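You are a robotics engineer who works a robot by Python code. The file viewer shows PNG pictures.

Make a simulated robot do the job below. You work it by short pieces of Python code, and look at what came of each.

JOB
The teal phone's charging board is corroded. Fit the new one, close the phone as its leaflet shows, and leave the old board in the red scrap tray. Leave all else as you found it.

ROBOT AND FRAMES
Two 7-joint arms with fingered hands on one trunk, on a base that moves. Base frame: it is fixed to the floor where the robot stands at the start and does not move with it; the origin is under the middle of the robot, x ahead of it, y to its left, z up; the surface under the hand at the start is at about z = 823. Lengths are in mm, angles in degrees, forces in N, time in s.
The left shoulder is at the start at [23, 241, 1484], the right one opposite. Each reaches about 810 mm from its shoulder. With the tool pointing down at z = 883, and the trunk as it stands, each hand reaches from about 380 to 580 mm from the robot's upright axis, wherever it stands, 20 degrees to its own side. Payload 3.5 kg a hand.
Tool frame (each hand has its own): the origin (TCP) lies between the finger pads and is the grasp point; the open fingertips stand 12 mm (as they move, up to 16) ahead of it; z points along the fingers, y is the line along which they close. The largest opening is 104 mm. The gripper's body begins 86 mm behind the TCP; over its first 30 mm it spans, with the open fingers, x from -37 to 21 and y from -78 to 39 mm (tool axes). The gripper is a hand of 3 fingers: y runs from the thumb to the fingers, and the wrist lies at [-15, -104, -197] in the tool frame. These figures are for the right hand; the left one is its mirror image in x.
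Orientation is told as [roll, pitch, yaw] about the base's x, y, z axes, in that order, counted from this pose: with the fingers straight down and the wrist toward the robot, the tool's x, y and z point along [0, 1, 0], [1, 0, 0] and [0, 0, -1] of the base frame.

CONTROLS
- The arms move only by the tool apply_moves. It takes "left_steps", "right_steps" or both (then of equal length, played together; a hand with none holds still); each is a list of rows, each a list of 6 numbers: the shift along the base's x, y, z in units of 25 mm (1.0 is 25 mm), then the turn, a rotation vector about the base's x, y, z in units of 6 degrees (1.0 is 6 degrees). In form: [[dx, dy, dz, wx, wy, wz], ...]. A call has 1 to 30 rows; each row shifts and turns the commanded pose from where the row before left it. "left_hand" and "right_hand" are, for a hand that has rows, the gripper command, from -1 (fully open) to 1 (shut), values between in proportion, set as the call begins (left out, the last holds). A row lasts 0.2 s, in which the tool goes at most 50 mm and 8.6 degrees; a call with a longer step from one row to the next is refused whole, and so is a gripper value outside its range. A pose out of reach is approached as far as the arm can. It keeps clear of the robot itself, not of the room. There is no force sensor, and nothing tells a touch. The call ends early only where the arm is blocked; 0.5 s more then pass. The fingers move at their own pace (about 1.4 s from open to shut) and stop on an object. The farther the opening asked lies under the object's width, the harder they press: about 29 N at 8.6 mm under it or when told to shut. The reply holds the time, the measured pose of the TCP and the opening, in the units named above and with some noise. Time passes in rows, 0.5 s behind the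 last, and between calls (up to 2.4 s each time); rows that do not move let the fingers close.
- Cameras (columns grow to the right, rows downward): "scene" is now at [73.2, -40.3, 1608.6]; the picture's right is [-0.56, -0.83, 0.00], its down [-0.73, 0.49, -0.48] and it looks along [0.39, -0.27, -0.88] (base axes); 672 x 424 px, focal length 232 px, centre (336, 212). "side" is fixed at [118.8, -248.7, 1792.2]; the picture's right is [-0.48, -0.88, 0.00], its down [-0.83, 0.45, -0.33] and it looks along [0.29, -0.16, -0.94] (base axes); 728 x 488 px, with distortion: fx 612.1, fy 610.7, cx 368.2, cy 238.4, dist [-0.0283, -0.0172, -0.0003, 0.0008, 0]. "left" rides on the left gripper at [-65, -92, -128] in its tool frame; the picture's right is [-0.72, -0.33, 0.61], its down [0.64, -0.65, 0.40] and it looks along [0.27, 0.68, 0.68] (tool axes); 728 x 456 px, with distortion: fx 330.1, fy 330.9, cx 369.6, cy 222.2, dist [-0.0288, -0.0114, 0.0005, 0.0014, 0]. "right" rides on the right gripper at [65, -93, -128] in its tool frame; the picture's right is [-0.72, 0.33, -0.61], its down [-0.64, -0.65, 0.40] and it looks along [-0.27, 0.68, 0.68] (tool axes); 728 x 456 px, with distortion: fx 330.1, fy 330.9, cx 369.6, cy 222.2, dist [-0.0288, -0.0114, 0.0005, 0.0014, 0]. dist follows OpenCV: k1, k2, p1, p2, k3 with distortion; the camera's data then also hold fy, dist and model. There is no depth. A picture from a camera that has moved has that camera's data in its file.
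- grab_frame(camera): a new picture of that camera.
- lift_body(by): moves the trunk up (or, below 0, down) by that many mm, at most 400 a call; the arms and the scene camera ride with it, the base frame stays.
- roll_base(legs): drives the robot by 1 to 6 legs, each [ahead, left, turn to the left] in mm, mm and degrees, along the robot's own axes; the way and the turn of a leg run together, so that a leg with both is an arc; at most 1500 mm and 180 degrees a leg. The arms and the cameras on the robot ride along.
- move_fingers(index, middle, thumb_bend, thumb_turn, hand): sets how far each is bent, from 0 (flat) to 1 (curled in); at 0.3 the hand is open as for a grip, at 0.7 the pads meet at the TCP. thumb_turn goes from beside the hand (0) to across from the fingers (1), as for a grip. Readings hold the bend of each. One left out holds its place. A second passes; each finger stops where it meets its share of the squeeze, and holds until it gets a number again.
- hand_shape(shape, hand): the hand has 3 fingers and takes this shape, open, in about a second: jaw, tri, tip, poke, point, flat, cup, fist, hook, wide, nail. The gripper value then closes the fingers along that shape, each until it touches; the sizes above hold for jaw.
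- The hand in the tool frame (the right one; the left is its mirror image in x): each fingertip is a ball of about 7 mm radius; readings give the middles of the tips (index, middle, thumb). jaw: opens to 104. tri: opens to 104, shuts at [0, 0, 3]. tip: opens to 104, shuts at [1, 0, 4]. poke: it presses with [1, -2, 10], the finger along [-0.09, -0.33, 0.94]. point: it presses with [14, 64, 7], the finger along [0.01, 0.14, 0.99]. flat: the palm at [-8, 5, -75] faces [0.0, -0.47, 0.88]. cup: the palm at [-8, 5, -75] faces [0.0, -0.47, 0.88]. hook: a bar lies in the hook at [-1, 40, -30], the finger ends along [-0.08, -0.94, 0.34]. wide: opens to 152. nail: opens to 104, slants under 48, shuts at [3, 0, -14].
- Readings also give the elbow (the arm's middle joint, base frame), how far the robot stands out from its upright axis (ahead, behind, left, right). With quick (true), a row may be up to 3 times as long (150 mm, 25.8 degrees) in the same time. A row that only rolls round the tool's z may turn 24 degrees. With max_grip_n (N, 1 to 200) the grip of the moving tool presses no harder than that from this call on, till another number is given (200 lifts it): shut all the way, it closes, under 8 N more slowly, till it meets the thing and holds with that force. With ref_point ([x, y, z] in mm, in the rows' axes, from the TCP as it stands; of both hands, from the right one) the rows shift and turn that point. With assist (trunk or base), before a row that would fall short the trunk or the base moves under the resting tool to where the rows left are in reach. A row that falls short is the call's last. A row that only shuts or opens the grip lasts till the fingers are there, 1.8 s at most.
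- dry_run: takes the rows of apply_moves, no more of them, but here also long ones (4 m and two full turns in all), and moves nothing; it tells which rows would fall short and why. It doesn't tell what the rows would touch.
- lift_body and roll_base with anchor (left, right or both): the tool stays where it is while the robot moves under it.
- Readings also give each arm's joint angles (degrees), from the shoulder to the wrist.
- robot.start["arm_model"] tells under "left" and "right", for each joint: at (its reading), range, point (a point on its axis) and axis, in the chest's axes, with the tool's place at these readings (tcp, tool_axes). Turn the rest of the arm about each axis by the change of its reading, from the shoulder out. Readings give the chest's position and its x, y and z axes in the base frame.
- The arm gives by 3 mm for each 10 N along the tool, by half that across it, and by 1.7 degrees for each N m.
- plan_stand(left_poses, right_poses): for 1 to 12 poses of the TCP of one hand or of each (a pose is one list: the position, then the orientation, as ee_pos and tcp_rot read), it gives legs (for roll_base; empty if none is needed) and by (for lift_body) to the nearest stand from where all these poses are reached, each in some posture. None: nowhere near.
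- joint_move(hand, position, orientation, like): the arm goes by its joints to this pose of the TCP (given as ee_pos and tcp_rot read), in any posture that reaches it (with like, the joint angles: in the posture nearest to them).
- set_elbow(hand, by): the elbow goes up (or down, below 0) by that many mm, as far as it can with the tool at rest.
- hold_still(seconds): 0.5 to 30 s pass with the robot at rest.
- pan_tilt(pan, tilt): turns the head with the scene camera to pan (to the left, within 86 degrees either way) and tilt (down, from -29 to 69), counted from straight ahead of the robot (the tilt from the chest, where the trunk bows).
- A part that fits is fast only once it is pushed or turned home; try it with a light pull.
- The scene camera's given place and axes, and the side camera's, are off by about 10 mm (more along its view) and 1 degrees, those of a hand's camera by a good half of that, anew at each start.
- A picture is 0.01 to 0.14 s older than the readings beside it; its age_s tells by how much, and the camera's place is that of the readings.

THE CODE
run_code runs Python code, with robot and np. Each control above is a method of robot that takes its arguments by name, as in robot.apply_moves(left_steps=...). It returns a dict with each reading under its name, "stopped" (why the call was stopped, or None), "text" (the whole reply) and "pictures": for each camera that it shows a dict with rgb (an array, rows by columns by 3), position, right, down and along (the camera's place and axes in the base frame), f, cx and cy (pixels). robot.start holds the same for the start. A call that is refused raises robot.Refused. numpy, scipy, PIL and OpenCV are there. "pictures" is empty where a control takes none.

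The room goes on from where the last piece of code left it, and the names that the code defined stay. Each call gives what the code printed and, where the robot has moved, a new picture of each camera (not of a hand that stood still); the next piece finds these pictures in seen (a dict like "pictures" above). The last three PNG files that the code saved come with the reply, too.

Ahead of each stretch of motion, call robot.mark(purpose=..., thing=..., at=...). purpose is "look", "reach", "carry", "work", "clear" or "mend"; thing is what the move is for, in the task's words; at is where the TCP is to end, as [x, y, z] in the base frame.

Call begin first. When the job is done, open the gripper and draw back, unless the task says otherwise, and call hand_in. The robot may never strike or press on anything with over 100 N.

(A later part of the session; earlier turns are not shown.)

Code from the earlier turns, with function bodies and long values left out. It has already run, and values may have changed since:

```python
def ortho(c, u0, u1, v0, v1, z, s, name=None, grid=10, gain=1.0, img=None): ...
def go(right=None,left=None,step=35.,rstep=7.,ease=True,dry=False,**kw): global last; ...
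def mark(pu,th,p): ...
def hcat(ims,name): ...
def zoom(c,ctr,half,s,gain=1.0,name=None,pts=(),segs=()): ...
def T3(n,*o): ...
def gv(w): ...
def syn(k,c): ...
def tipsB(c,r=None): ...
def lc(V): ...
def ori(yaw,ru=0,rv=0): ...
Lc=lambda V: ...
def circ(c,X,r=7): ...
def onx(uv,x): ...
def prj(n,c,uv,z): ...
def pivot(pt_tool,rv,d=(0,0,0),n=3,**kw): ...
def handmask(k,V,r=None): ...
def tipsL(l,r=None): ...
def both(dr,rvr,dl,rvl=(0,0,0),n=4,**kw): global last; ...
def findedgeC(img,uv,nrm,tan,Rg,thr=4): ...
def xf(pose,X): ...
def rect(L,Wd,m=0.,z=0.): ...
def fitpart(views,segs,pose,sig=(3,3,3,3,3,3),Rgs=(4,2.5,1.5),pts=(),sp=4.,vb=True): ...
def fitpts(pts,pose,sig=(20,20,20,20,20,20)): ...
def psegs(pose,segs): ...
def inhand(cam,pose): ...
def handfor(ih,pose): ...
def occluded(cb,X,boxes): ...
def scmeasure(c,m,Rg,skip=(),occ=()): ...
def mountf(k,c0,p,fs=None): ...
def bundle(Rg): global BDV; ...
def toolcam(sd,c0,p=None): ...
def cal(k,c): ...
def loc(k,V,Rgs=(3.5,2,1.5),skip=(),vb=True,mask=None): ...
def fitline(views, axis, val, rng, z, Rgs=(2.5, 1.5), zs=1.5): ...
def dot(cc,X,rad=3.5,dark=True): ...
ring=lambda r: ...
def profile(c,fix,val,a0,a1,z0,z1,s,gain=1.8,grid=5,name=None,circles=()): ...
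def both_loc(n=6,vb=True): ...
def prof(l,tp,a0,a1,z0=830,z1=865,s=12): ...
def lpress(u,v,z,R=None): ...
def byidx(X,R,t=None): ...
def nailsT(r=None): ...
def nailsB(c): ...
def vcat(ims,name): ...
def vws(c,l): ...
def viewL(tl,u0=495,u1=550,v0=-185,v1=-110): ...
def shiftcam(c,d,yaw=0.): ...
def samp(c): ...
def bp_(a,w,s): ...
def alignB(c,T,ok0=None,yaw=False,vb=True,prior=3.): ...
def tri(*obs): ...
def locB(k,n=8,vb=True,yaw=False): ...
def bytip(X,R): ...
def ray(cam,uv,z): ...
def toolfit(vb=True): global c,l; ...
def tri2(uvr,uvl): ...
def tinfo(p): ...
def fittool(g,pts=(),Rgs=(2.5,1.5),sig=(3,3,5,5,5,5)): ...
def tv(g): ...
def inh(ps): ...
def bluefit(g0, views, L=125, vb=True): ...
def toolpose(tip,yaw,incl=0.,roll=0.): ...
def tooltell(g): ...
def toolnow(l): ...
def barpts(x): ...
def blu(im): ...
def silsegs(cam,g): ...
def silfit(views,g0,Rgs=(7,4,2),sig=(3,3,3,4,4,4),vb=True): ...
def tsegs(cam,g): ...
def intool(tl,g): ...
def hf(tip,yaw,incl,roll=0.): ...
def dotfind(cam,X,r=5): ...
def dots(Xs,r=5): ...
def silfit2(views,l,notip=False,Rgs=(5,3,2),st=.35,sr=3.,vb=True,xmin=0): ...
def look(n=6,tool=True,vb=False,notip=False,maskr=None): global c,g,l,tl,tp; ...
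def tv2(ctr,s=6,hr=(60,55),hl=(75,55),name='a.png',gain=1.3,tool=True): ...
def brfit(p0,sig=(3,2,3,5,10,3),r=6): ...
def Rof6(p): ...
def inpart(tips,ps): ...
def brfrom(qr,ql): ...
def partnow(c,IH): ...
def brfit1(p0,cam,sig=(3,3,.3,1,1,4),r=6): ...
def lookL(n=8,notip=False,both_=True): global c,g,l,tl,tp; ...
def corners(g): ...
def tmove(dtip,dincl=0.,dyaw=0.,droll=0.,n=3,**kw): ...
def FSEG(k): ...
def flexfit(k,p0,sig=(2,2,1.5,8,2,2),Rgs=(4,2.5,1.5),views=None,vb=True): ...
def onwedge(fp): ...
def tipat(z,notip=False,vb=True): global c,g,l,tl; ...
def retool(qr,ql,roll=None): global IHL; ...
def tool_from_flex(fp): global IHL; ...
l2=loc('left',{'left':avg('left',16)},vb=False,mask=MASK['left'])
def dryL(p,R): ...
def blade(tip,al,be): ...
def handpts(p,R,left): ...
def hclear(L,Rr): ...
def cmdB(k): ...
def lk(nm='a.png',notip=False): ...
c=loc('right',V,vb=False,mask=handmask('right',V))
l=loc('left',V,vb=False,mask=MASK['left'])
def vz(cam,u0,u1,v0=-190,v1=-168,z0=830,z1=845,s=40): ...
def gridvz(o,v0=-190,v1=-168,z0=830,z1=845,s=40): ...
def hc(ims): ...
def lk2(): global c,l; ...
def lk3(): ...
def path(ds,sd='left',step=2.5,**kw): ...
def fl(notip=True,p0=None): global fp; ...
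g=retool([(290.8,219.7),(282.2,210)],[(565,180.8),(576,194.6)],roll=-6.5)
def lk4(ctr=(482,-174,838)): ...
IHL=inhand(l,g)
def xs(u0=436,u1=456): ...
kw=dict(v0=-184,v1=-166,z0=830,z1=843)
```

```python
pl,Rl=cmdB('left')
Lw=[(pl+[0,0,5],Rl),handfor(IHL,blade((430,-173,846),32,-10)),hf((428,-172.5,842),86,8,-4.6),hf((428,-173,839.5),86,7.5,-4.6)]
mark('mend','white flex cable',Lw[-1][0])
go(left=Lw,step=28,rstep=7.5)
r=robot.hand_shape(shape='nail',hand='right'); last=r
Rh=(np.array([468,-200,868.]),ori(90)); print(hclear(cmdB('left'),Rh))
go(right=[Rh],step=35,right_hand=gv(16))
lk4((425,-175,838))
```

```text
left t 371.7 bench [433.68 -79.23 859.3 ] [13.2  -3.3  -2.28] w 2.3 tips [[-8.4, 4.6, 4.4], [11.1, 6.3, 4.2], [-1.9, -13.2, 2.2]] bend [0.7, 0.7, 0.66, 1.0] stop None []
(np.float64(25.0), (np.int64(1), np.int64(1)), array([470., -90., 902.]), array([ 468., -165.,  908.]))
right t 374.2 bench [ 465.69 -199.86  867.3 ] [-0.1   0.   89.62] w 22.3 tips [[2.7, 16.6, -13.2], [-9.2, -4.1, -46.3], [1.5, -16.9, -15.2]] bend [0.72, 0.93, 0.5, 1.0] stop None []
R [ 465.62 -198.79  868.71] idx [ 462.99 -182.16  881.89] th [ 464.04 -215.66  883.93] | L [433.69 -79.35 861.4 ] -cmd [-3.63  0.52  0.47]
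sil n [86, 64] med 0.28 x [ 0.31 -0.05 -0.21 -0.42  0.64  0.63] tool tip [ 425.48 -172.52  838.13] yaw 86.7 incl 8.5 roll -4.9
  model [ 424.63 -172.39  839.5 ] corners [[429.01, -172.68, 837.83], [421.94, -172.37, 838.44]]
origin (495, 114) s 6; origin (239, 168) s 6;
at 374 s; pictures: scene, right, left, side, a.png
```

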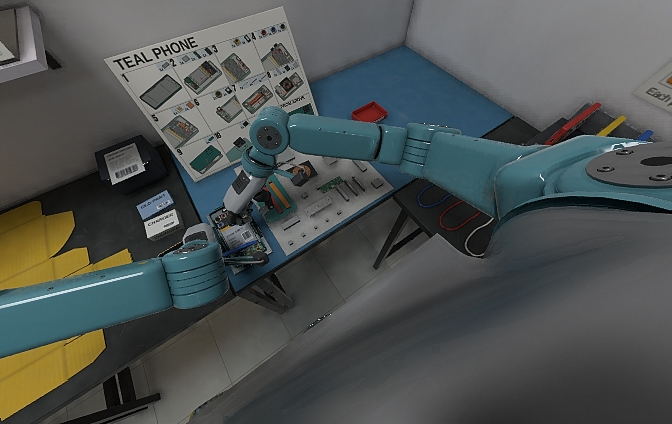

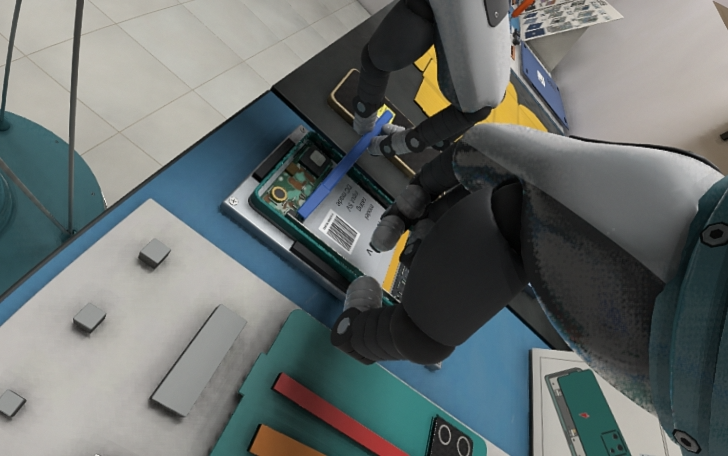

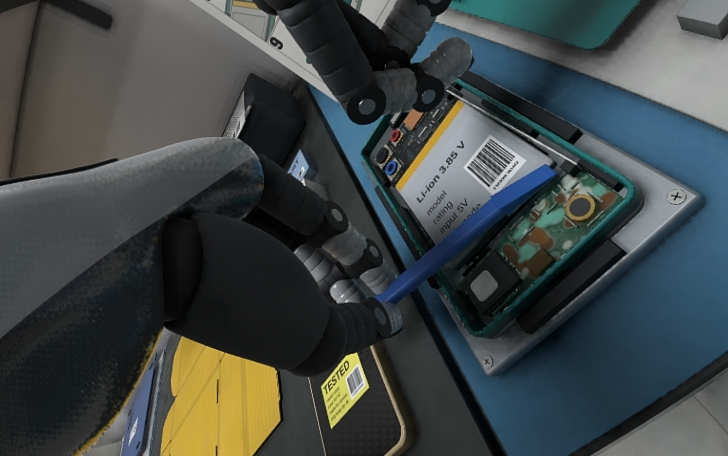

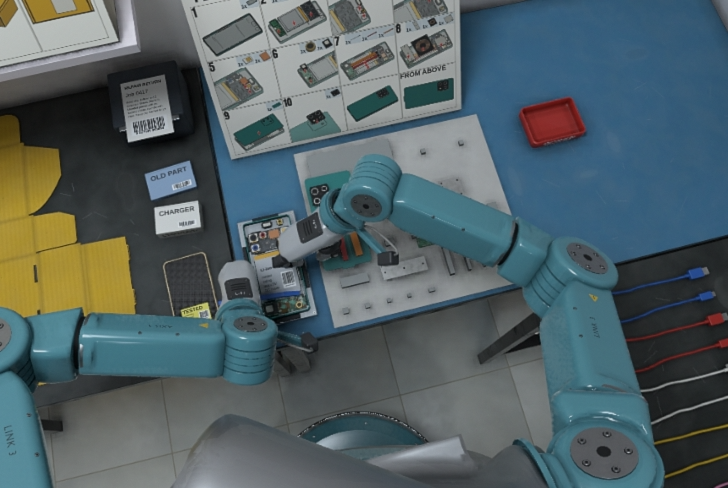

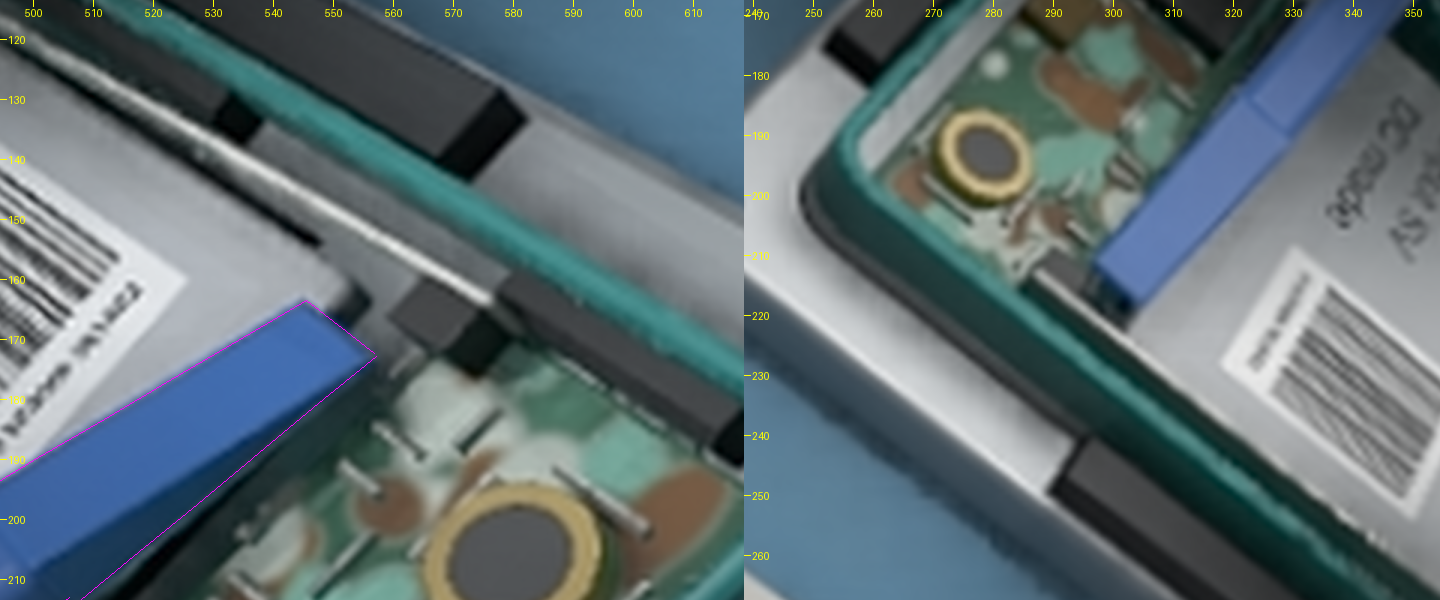

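```python
look(24)
hcat([zoom(c,(421,-176,838),(16,16),22,1.6),zoom(l,(421,-176,838),(16,16),22,1.6)],'a.png')
xs(445,460)
```

```text
R [ 465.61 -198.84  868.7 ] idx [ 462.98 -182.21  881.88] th [ 464.03 -215.71  883.92] | L [433.7  -79.35 861.4 ] -cmd [-3.62  0.52  0.48]
sil n [85, 64] med 0.27 x [ 0.39 -0.1  -0.17 -0.66  0.6   0.62] tool tip [ 425.4  -172.62  838.23] yaw 86.7 incl 8.4 roll -5.2
origin (276, 199) s 22; origin (551, 151) s 22;
at 374 s; pictures: a.png, b.png
```

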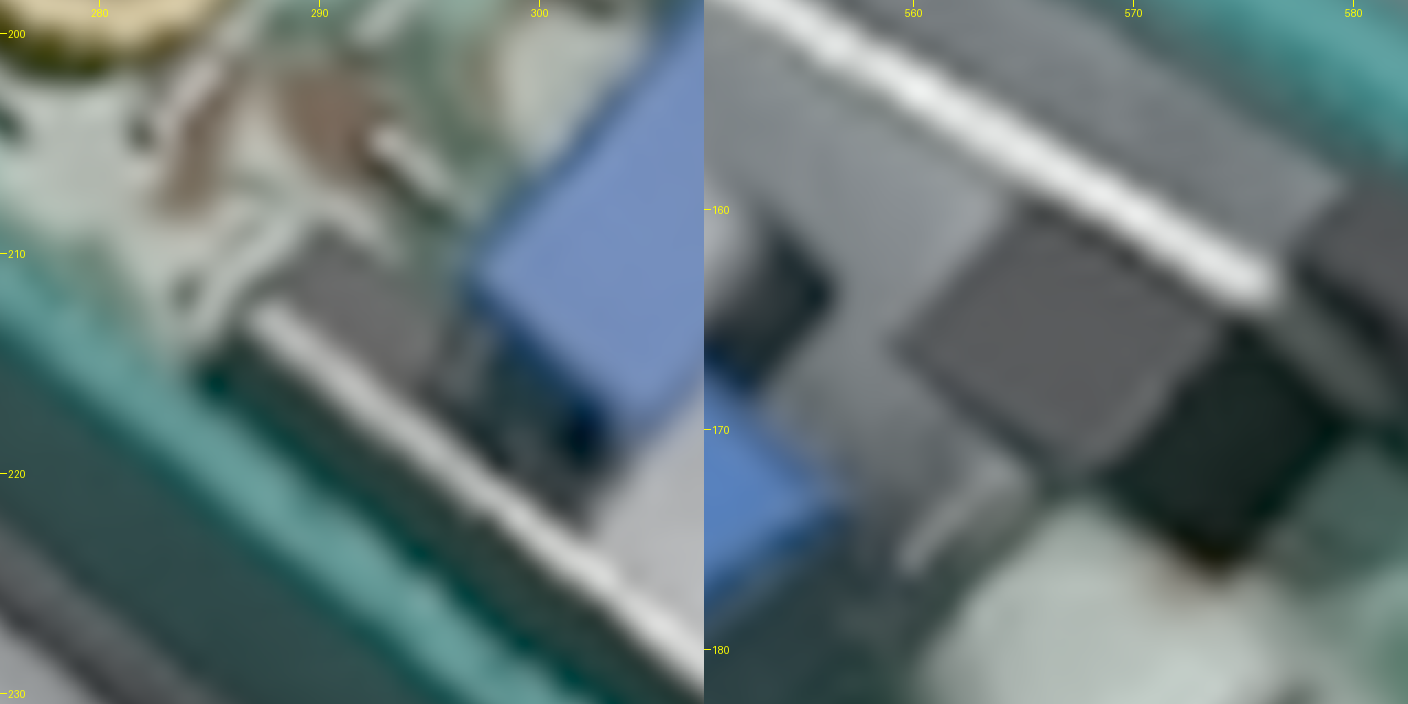

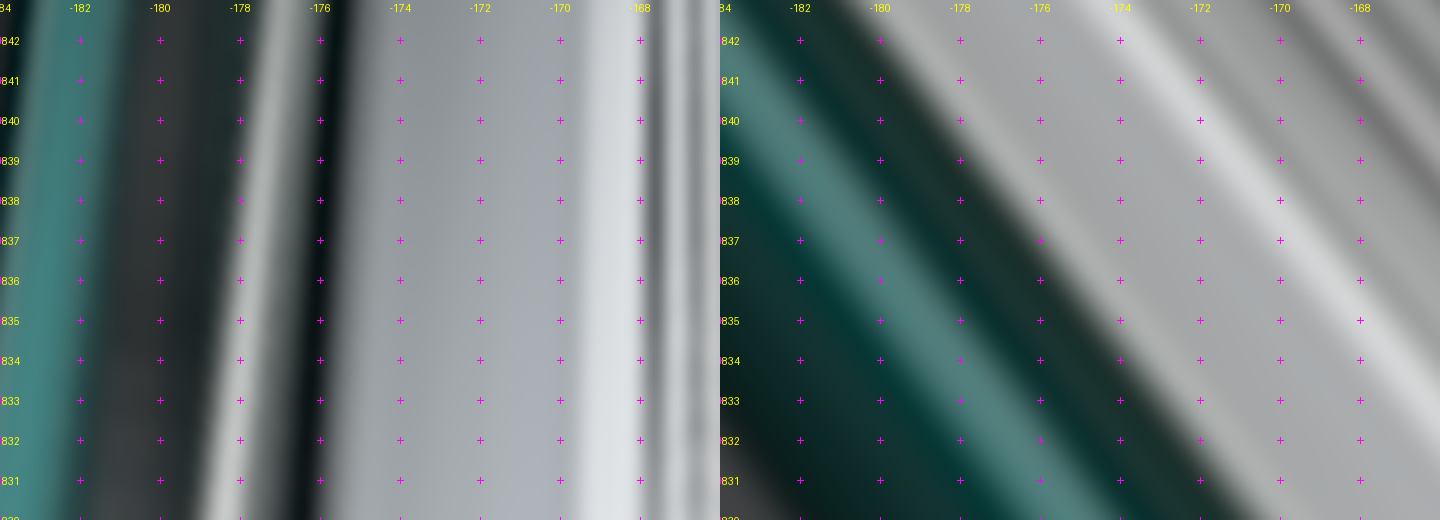

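```python
print('strip end',tri2((286.8,212.5),(576.3,163.8)))
print('plug outer near',tri2((290,208.8),(567.5,172.3)),'outer far',tri2((296.5,213.5),(559,166)))
print('plug inner root',ray(l,(565,159.5),838.8),'outer bottom',ray(l,(574,176.5),834))
print('tool near corner',tri2((296.5,211),(556.8,173)))
```

```text
strip end (array([ 417.59, -178.51,  840.14]), [0.1, 0.1])
plug outer near (array([ 417.89, -174.52,  839.85]), [0.0, 0.0]) outer far (array([ 422.48, -174.55,  840.13]), [0.19, 0.19])
plug inner root [ 423.22 -177.81  838.8 ] outer bottom [ 418.39 -174.93  834.  ]
tool near corner (array([ 421.76, -172.15,  839.05]), [0.15, 0.15])
at 374 s; pictures: none, as the robot has not moved
```

```python
path([(2.6,0,0),(0,-4.5,-1.0),(-3.3,0,0)],step=2.2)
look(12); print(corners(g),toolnow(l)[:3])
hcat([zoom(c,(423,-176,838),(22,22),15,1.6),zoom(l,(423,-176,838),(24,22),15,1.6)],'a.png')
```

```text
left t 375.7 bench [435.07 -83.31 860.  ] [13.2  -3.4  -2.38] w 1.5 tips [[-8.3, 4.3, 3.1], [11.1, 6.3, 4.2], [-1.0, -11.6, 3.6]] bend [0.7, 0.7, 0.66, 1.0] stop None []
R [ 465.83 -198.64  868.73] idx [ 463.19 -182.81  882.62] th [ 463.96 -214.71  884.35] | L [434.98 -82.98 859.89] -cmd [-1.64  1.39 -0.04]
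sil n [82, 62] med 0.27 x [ 0.12 -0.04 -0.33 -0.72  0.21  0.36] tool tip [ 426.39 -176.1   837.39] yaw 86.5 incl 7.9 roll -5.2
[[ 429.92 -176.27  837.06]
 [ 422.86 -175.93  837.71]] [ 425.93 -176.06  838.12]
origin (272, 195) s 15; origin (532, 150) s 15;
at 376 s; pictures: scene, right, left, side, a.png
```

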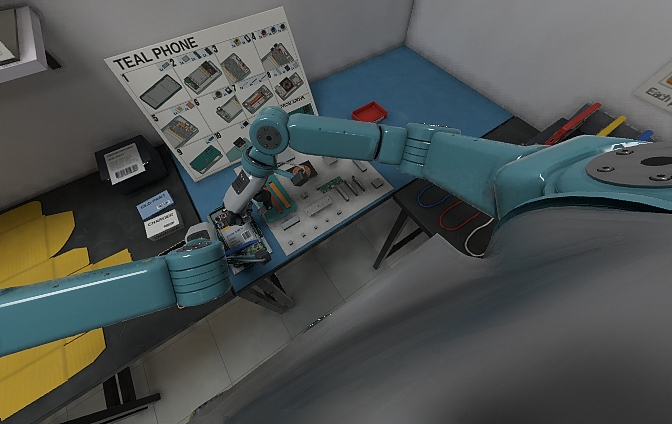

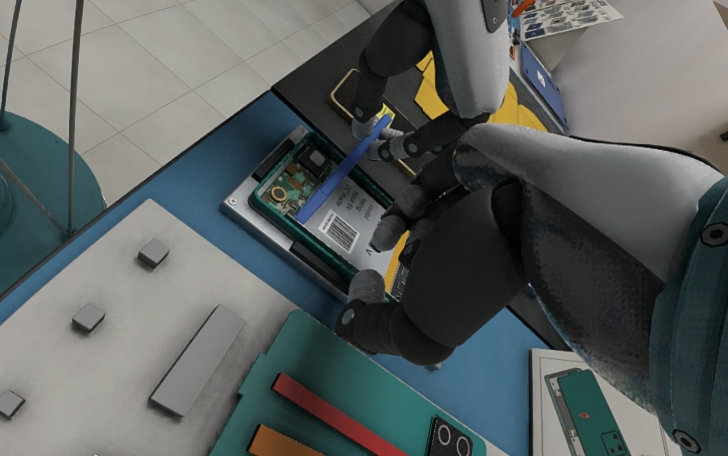

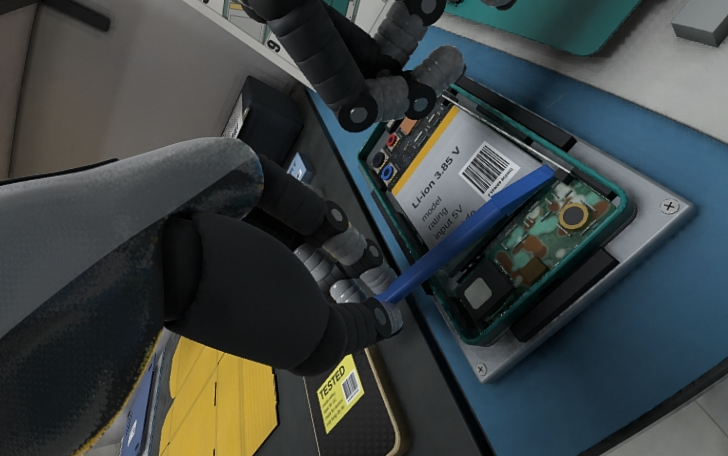

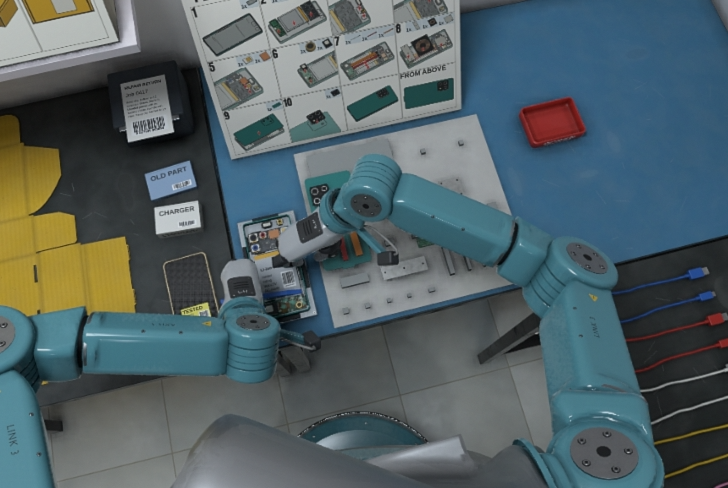

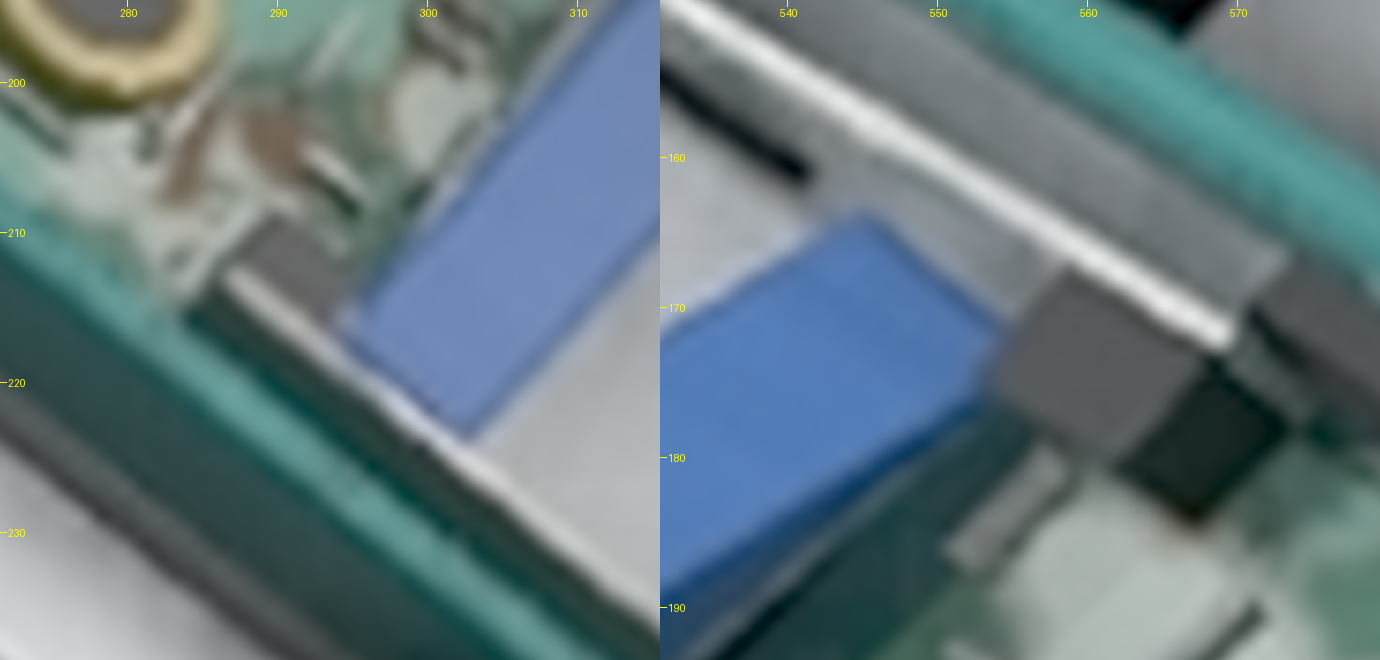

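```python
path([(-2.0,-.6,0),(-.2,0,9.0)],step=2.0)
look(12); print(corners(g),toolnow(l)[:3])
hcat([zoom(c,(440,-176,843),(45,42),8,1.5),zoom(l,(440,-176,843),(48,42),8,1.5)],'a.png')
def xs2(u0,u1,z0=834,z1=850,nm='b.png'):
    kw=dict(v0=-186,v1=-168,z0=z0,z1=z1); hcat([gridvz(vz(l,u0,u1,**kw),**kw),gridvz(vz(c,u0,u1,**kw),**kw)],nm)
xs2(458,462)
```

```text
left t 377.2 bench [434.19 -84.27 866.7 ] [13.2  -3.4  -2.38] w 1.4 tips [[-8.3, 4.3, 3.1], [11.1, 6.3, 4.2], [-1.0, -11.6, 3.6]] bend [0.7, 0.7, 0.66, 1.0] stop None []
R [ 465.82 -198.78  868.69] idx [ 463.2  -182.95  882.58] th [ 463.96 -214.85  884.31] | L [432.82 -83.5  867.38] -cmd [-1.6   1.47 -1.54]
sil n [82, 63] med 0.24 x [ 0.3  -0.12 -0.03 -0.    0.91  1.04] tool tip [ 425.22 -176.65  843.88] yaw 87.1 incl 8.7 roll -4.4
[[ 428.75 -176.79  843.61]
 [ 421.68 -176.51  844.15]] [ 423.74 -176.56  845.57]
origin (274, 189) s 8; origin (478, 111) s 8;
at 377 s; pictures: scene, left, side, a.png, b.png
```

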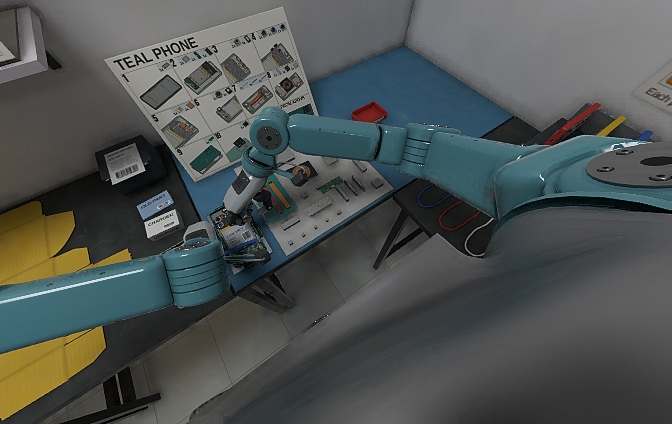

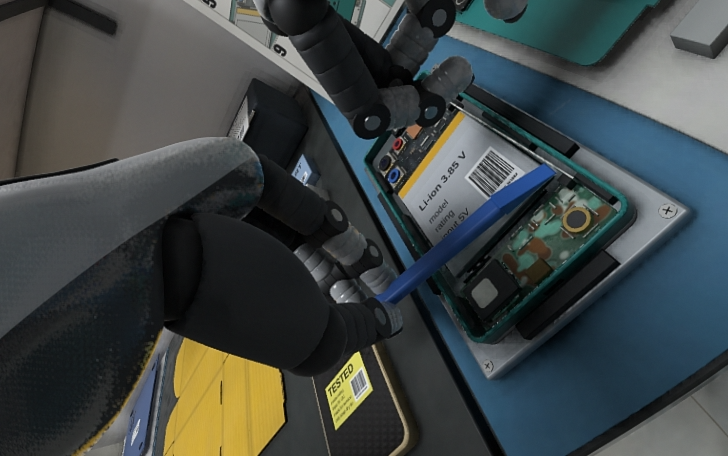

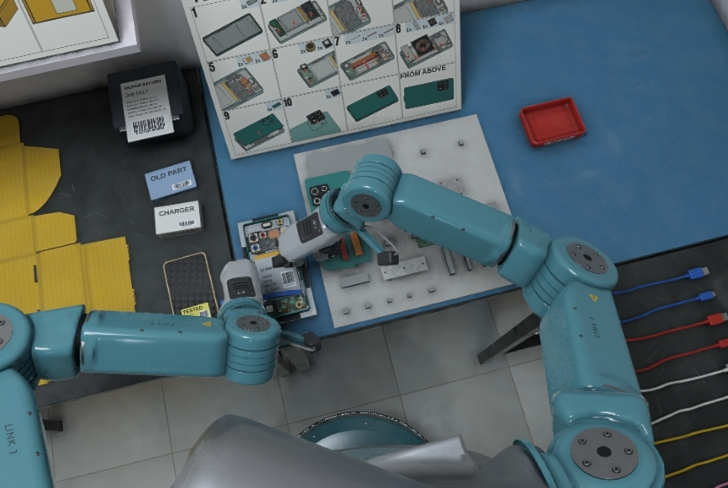

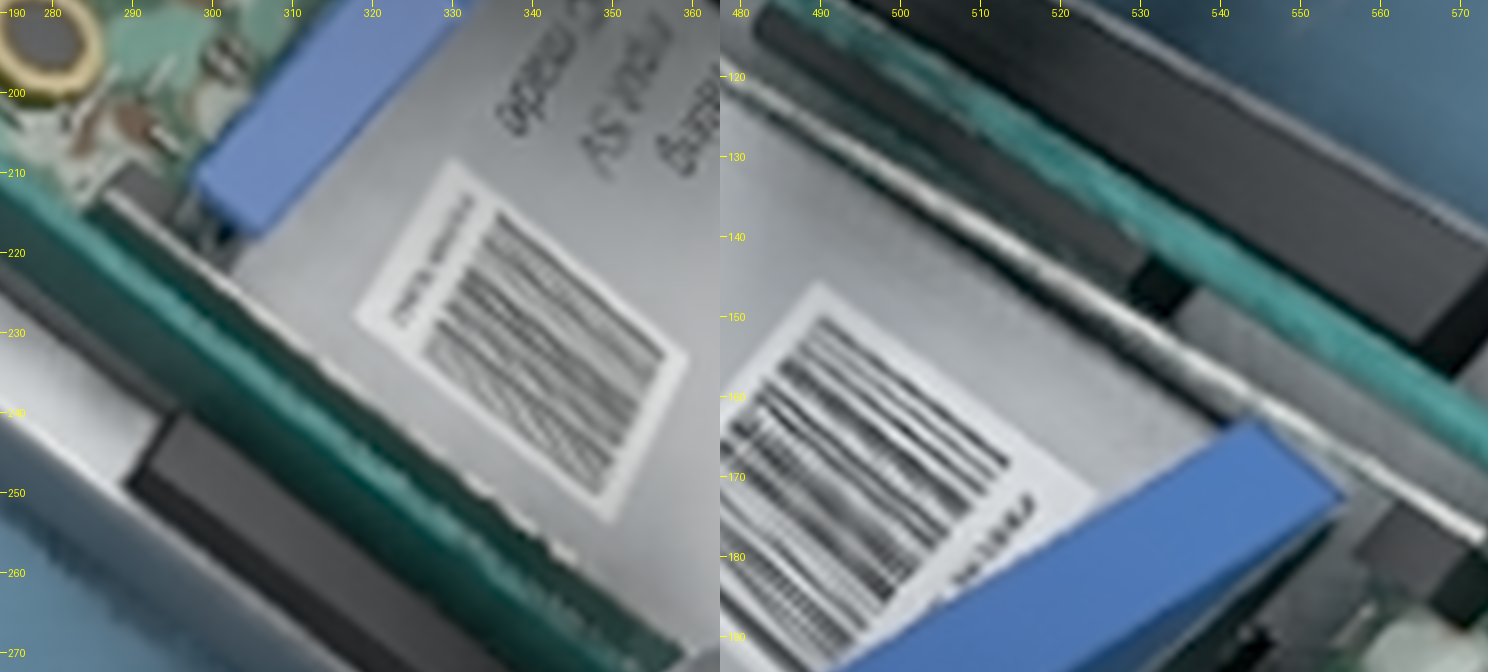

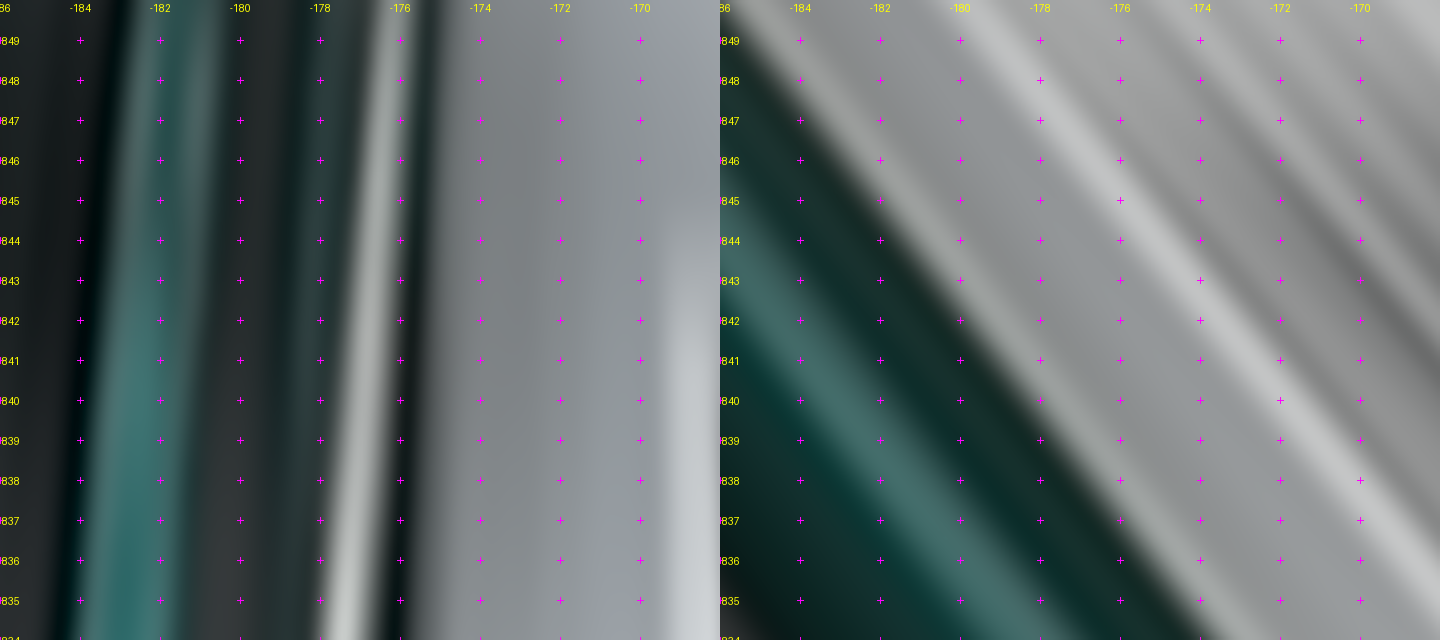

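```python
look(24,tool=False)
hcat([zoom(c,(419,-171,834),(18,18),20,1.3),zoom(l,(419,-171,834),(18,18),20,1.3)],'a.png')
hcat([profile(l,'u',417.7,-182,-164,830,842,36,gain=1.5,grid=2),profile(l,'v',-172.6,412,428,830,842,36,gain=1.5,grid=2)],'b.png')
```

```text
R [ 465.82 -198.78  868.7 ] idx [ 463.2  -182.95  882.58] th [ 463.96 -214.85  884.31] | L [432.82 -83.5  867.38] -cmd [-1.6   1.47 -1.54]
origin (272, 192) s 20; origin (544, 178) s 20;
at 377 s; pictures: a.png, b.png
```

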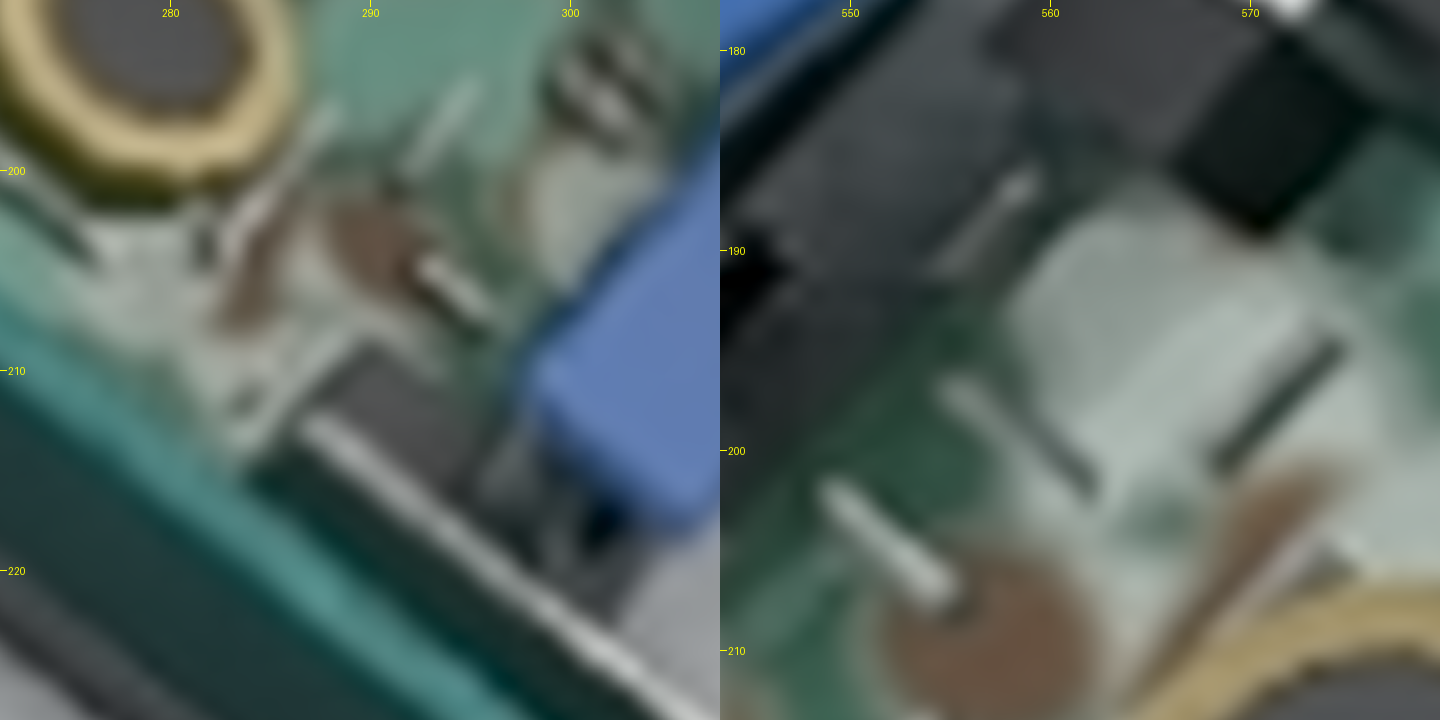

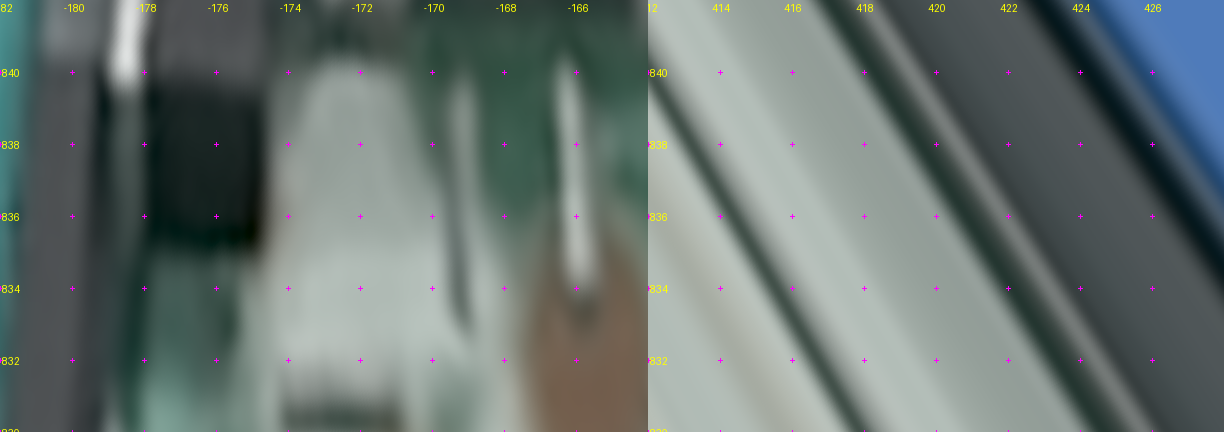

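```python
print('rib top',tri2((292.8,204.6),(554.8,206.6)),tri2((296,207.2),(548.8,201.8)))
print('brown spot',tri2((290.5,203.7),(557,209.5)))
print('rib foot',tri2((292.2,205.6),(555.6,208.2)))
```

```text
rib top (array([ 418.27, -165.93,  833.95]), [0.21, 0.21]) (array([ 421.05, -166.11,  834.56]), [0.14, 0.14])
brown spot (array([ 417.01, -165.66,  833.04]), [0.03, 0.03])
rib foot (array([ 418.48, -165.57,  832.35]), [0.22, 0.22])
at 377 s; pictures: none, as the robot has not moved
```

```python
g=silfit2([c,l],l); IHL=inhand(l,g); syn('left',l)
go(left=[hf((422,-171.5,842),88,8.5,-4.6),hf((420.2,-171.3,838),90,8,-4.6),hf((420.2,-171.8,834.9),90,7.5,-4.6)],step=3.5,rstep=2)
look(12); print(corners(g),toolnow(l)[:3])
hcat([zoom(c,(421,-174,836),(22,22),15,1.6),zoom(l,(421,-174,836),(24,22),15,1.6)],'a.png')
```

```text
sil n [79, 63] med 0.24 x [ 0.3  -0.12 -0.07  0.16  0.87  1.04] tool tip [ 425.23 -176.66  843.92] yaw 87.1 incl 8.7 roll -4.2
left t 379.1 bench [425.1  -78.09 857.1 ] [11.7  -2.9   0.72] w 1.4 tips [[-8.3, 4.3, 3.1], [11.1, 6.3, 4.2], [-1.0, -11.6, 3.6]] bend [0.7, 0.7, 0.66, 1.0] stop None []
R [ 465.85 -198.86  868.69] idx [ 463.22 -183.04  882.58] th [ 463.98 -214.94  884.3 ] | L [423.65 -78.5  857.4 ] -cmd [ 0.49 -0.59  1.  ]
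sil n [84, 65] med 0.29 x [-0.07  0.02 -0.14 -0.79 -0.26 -0.1 ] tool tip [ 420.4  -172.51  836.82] yaw 89.8 incl 6.9 roll -5.4
[[ 423.93 -172.48  836.49]
 [ 416.86 -172.54  837.16]] [ 420.56 -172.52  836.51]
origin (269, 192) s 15; origin (529, 143) s 15;
at 379 s; pictures: scene, left, side, a.png
```

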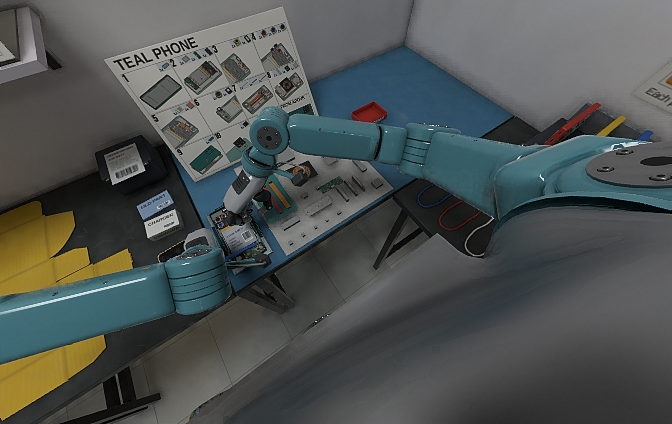

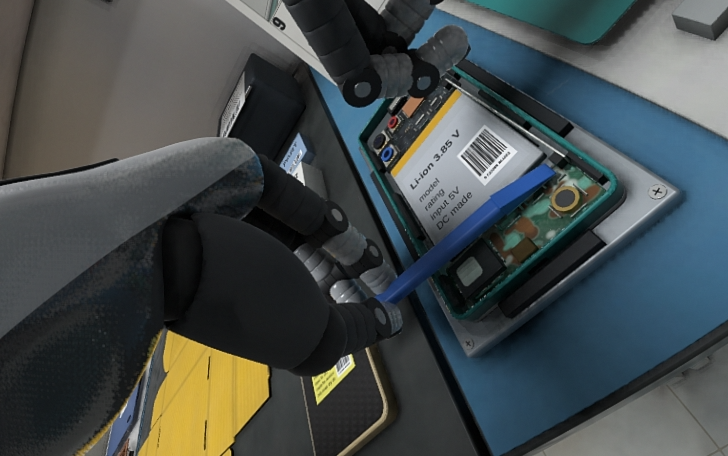

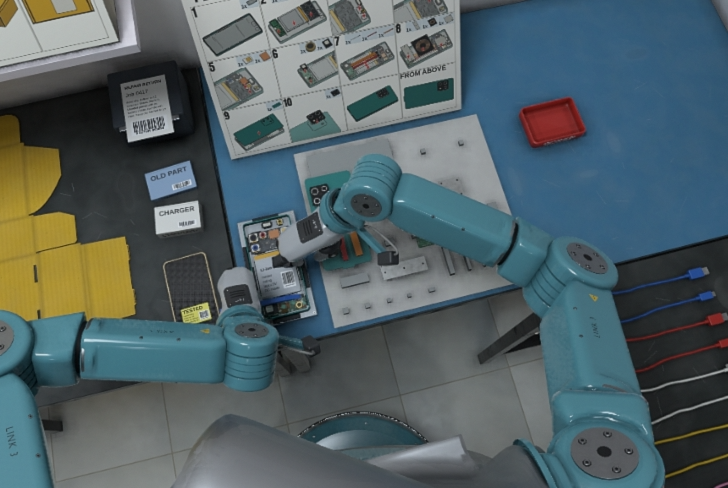

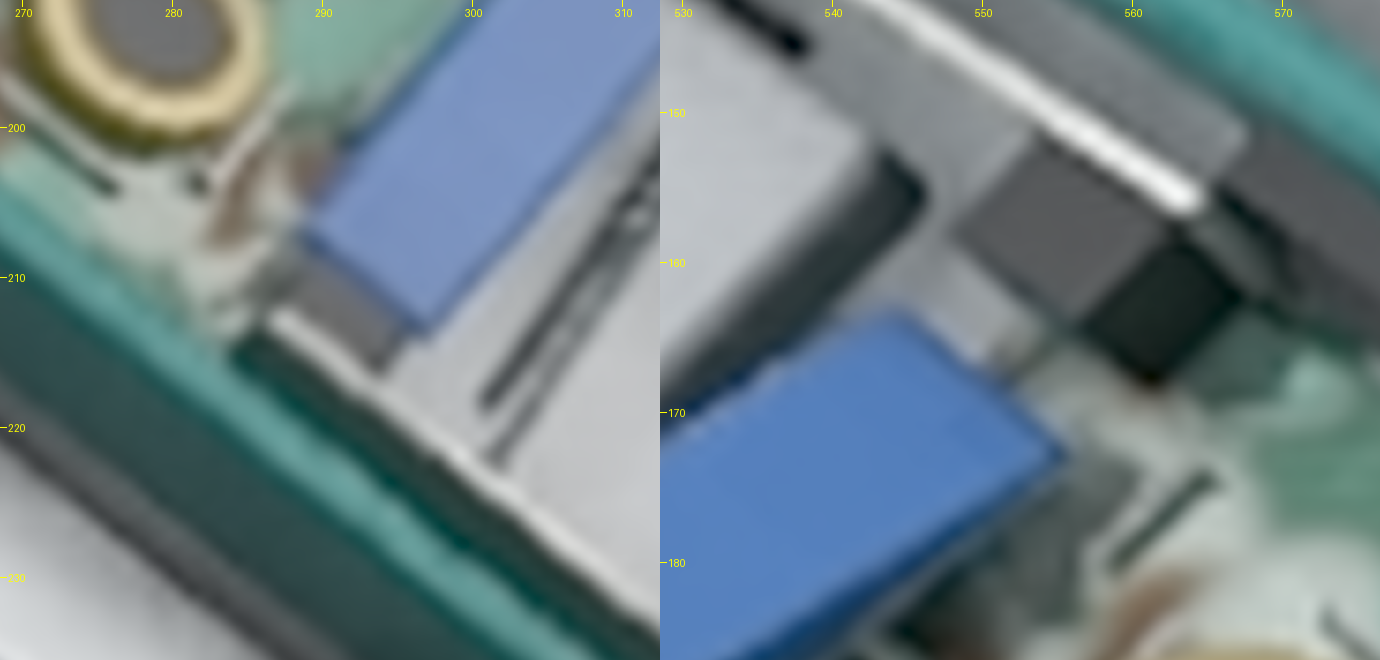

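```python
tmove((0,0,-3.3),dincl=1.0,n=3)
look(10); print(corners(g),toolnow(l)[:3])
if 833.3<g[2]<834.9:
    path([(0,-4.6,0)],step=1.6)
    look(12,notip=5); print(corners(g),toolnow(l)[:3])
hcat([zoom(c,(421,-174,836),(22,22),15,1.6),zoom(l,(421,-174,836),(24,22),15,1.6)],'a.png')
```

```text
left t 380.1 bench [424.75 -78.7  854.5 ] [12.7  -3.1   0.62] w 1.4 tips [[-8.3, 4.3, 3.1], [11.1, 6.3, 4.2], [-1.0, -11.6, 3.6]] bend [0.7, 0.7, 0.66, 1.0] stop None []
R [ 465.84 -198.87  868.7 ] idx [ 463.21 -183.04  882.59] th [ 463.97 -214.94  884.32] | L [422.76 -78.51 854.88] -cmd [-0.4  -0.22  0.14]
sil n [76, 61] med 0.39 x [ 0.01 -0.05 -0.05 -1.32 -0.88 -0.25] tool tip [ 419.12 -172.41  833.78] yaw 89.7 incl 7.2 roll -5.9
[[ 422.65 -172.38  833.42]
 [ 415.59 -172.43  834.15]] [ 419.53 -172.16  832.35]
left t 381.1 bench [425.55 -82.11 856.3 ] [12.7  -3.1   0.62] w 1.4 tips [[-8.3, 4.3, 3.1], [11.1, 6.3, 4.2], [-1.0, -11.6, 3.6]] bend [0.7, 0.7, 0.66, 1.0] stop None []
R [ 465.83 -198.74  868.72] idx [ 463.2  -182.91  882.6 ] th [ 463.96 -214.82  884.33] | L [423.58 -81.92 855.87] -cmd [0.42 0.98 1.13]
sil n [82, 57] med 0.39 x [ 0.25  0.    0.02 -1.78 -0.18 -0.25] tool tip [ 420.07 -175.86  833.6 ] yaw 89.7 incl 8.0 roll -6.3
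[[ 423.6  -175.82  833.21]
 [ 416.54 -175.9   833.99]] [ 420.56 -175.55  833.28]
origin (269, 192) s 15; origin (520, 146) s 15;
at 381 s; pictures: scene, left, side, a.png
```

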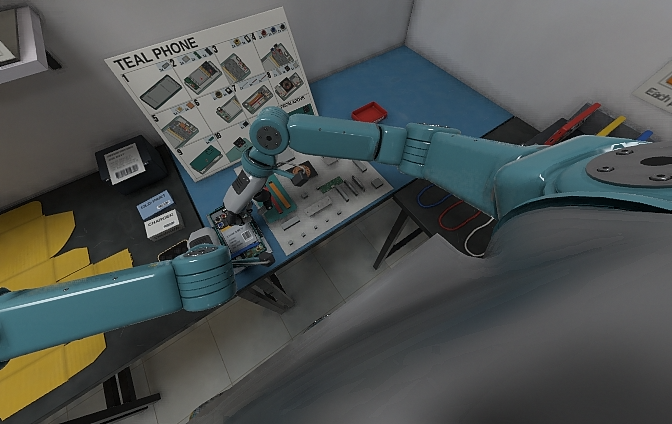

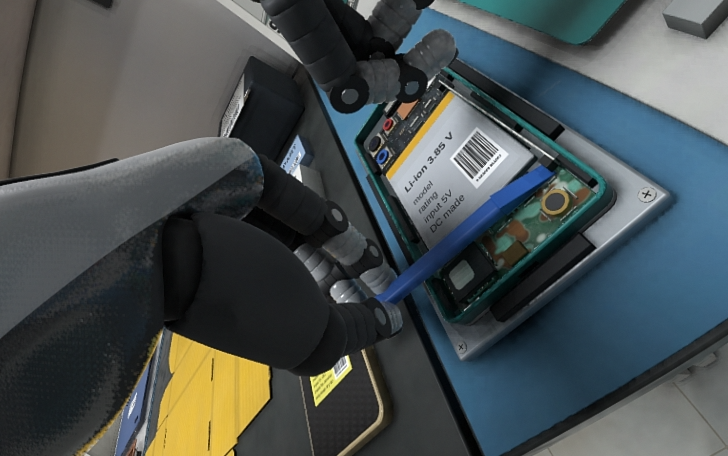

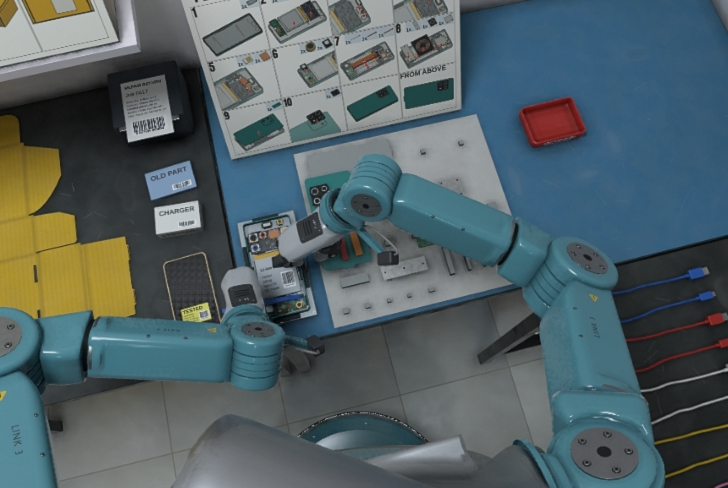

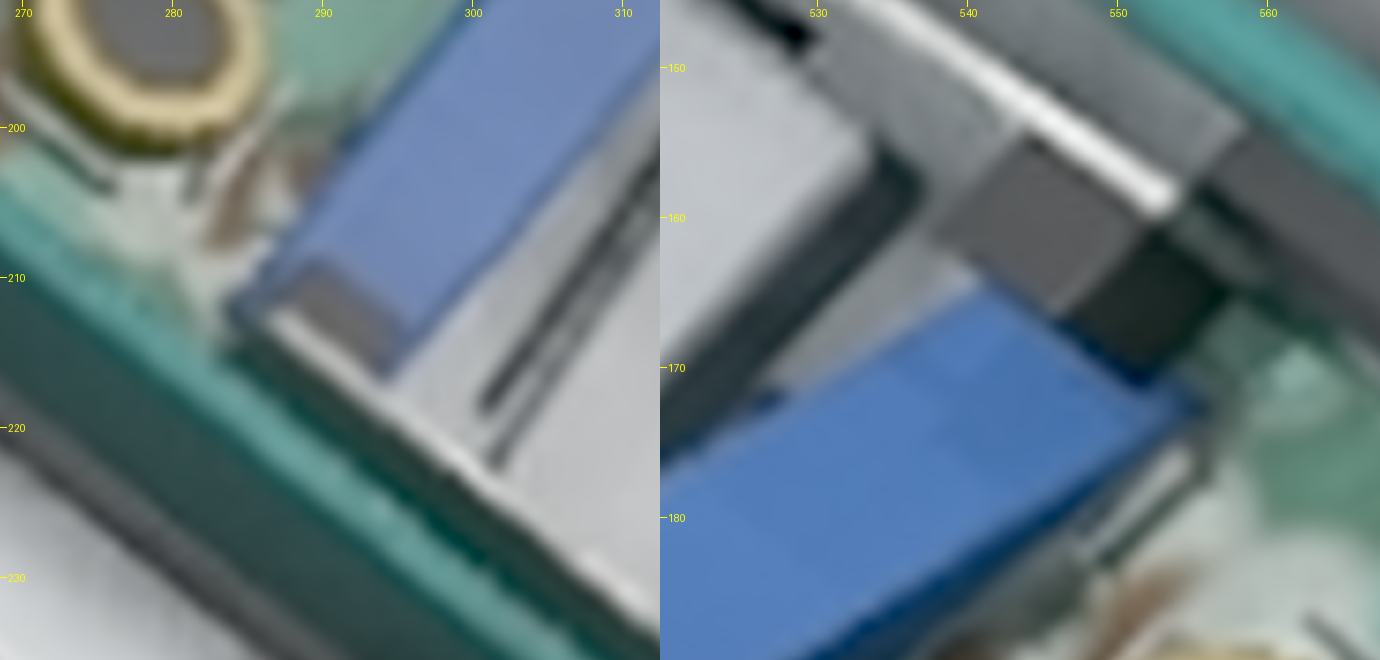

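```python
pl,Rl=cmdB('left'); t0=pl+Rl@IHL[0]; print(t0)
go(left=[hf(t0+d,89.7,i,-4.6) for d,i in(((0,-.2,1.4),8),((0,-2.0,1.9),7.5),((0,-2.6,5.2),5))],step=1.5,rstep=1.5,ease=False)
look(12,notip=6); print(corners(g),toolnow(l)[:3])
hcat([zoom(c,(421,-176,839),(22,22),15,1.6),zoom(l,(421,-176,839),(24,22),15,1.6)],'a.png'); xs2(458,462)
```

```text
[ 420.2 -176.4  831.6]
left t 382.2 bench [426.32 -85.83 853.7 ] [ 9.3  -3.1   0.72] w 1.4 tips [[-8.3, 4.3, 3.1], [11.1, 6.3, 4.2], [-1.0, -11.6, 3.6]] bend [0.7, 0.7, 0.66, 1.0] stop None []
R [ 465.81 -198.55  868.74] idx [ 463.18 -182.73  882.62] th [ 463.94 -214.63  884.35] | L [427.69 -84.85 854.65] -cmd [ 4.04 -0.58  0.46]
sil n [71, 50] med 0.44 x [ 0.09 -2.89  1.65 -0.88  0.3  -0.98] tool tip [ 419.97 -179.86  839.35] yaw 88.8 incl 4.9 roll -5.4
[[ 423.5  -179.9   839.01]
 [ 416.44 -179.81  839.69]] [ 424.43 -179.69  837.84]
origin (270, 192) s 15; origin (524, 156) s 15;
at 382 s; pictures: scene, left, side, a.png, b.png
```

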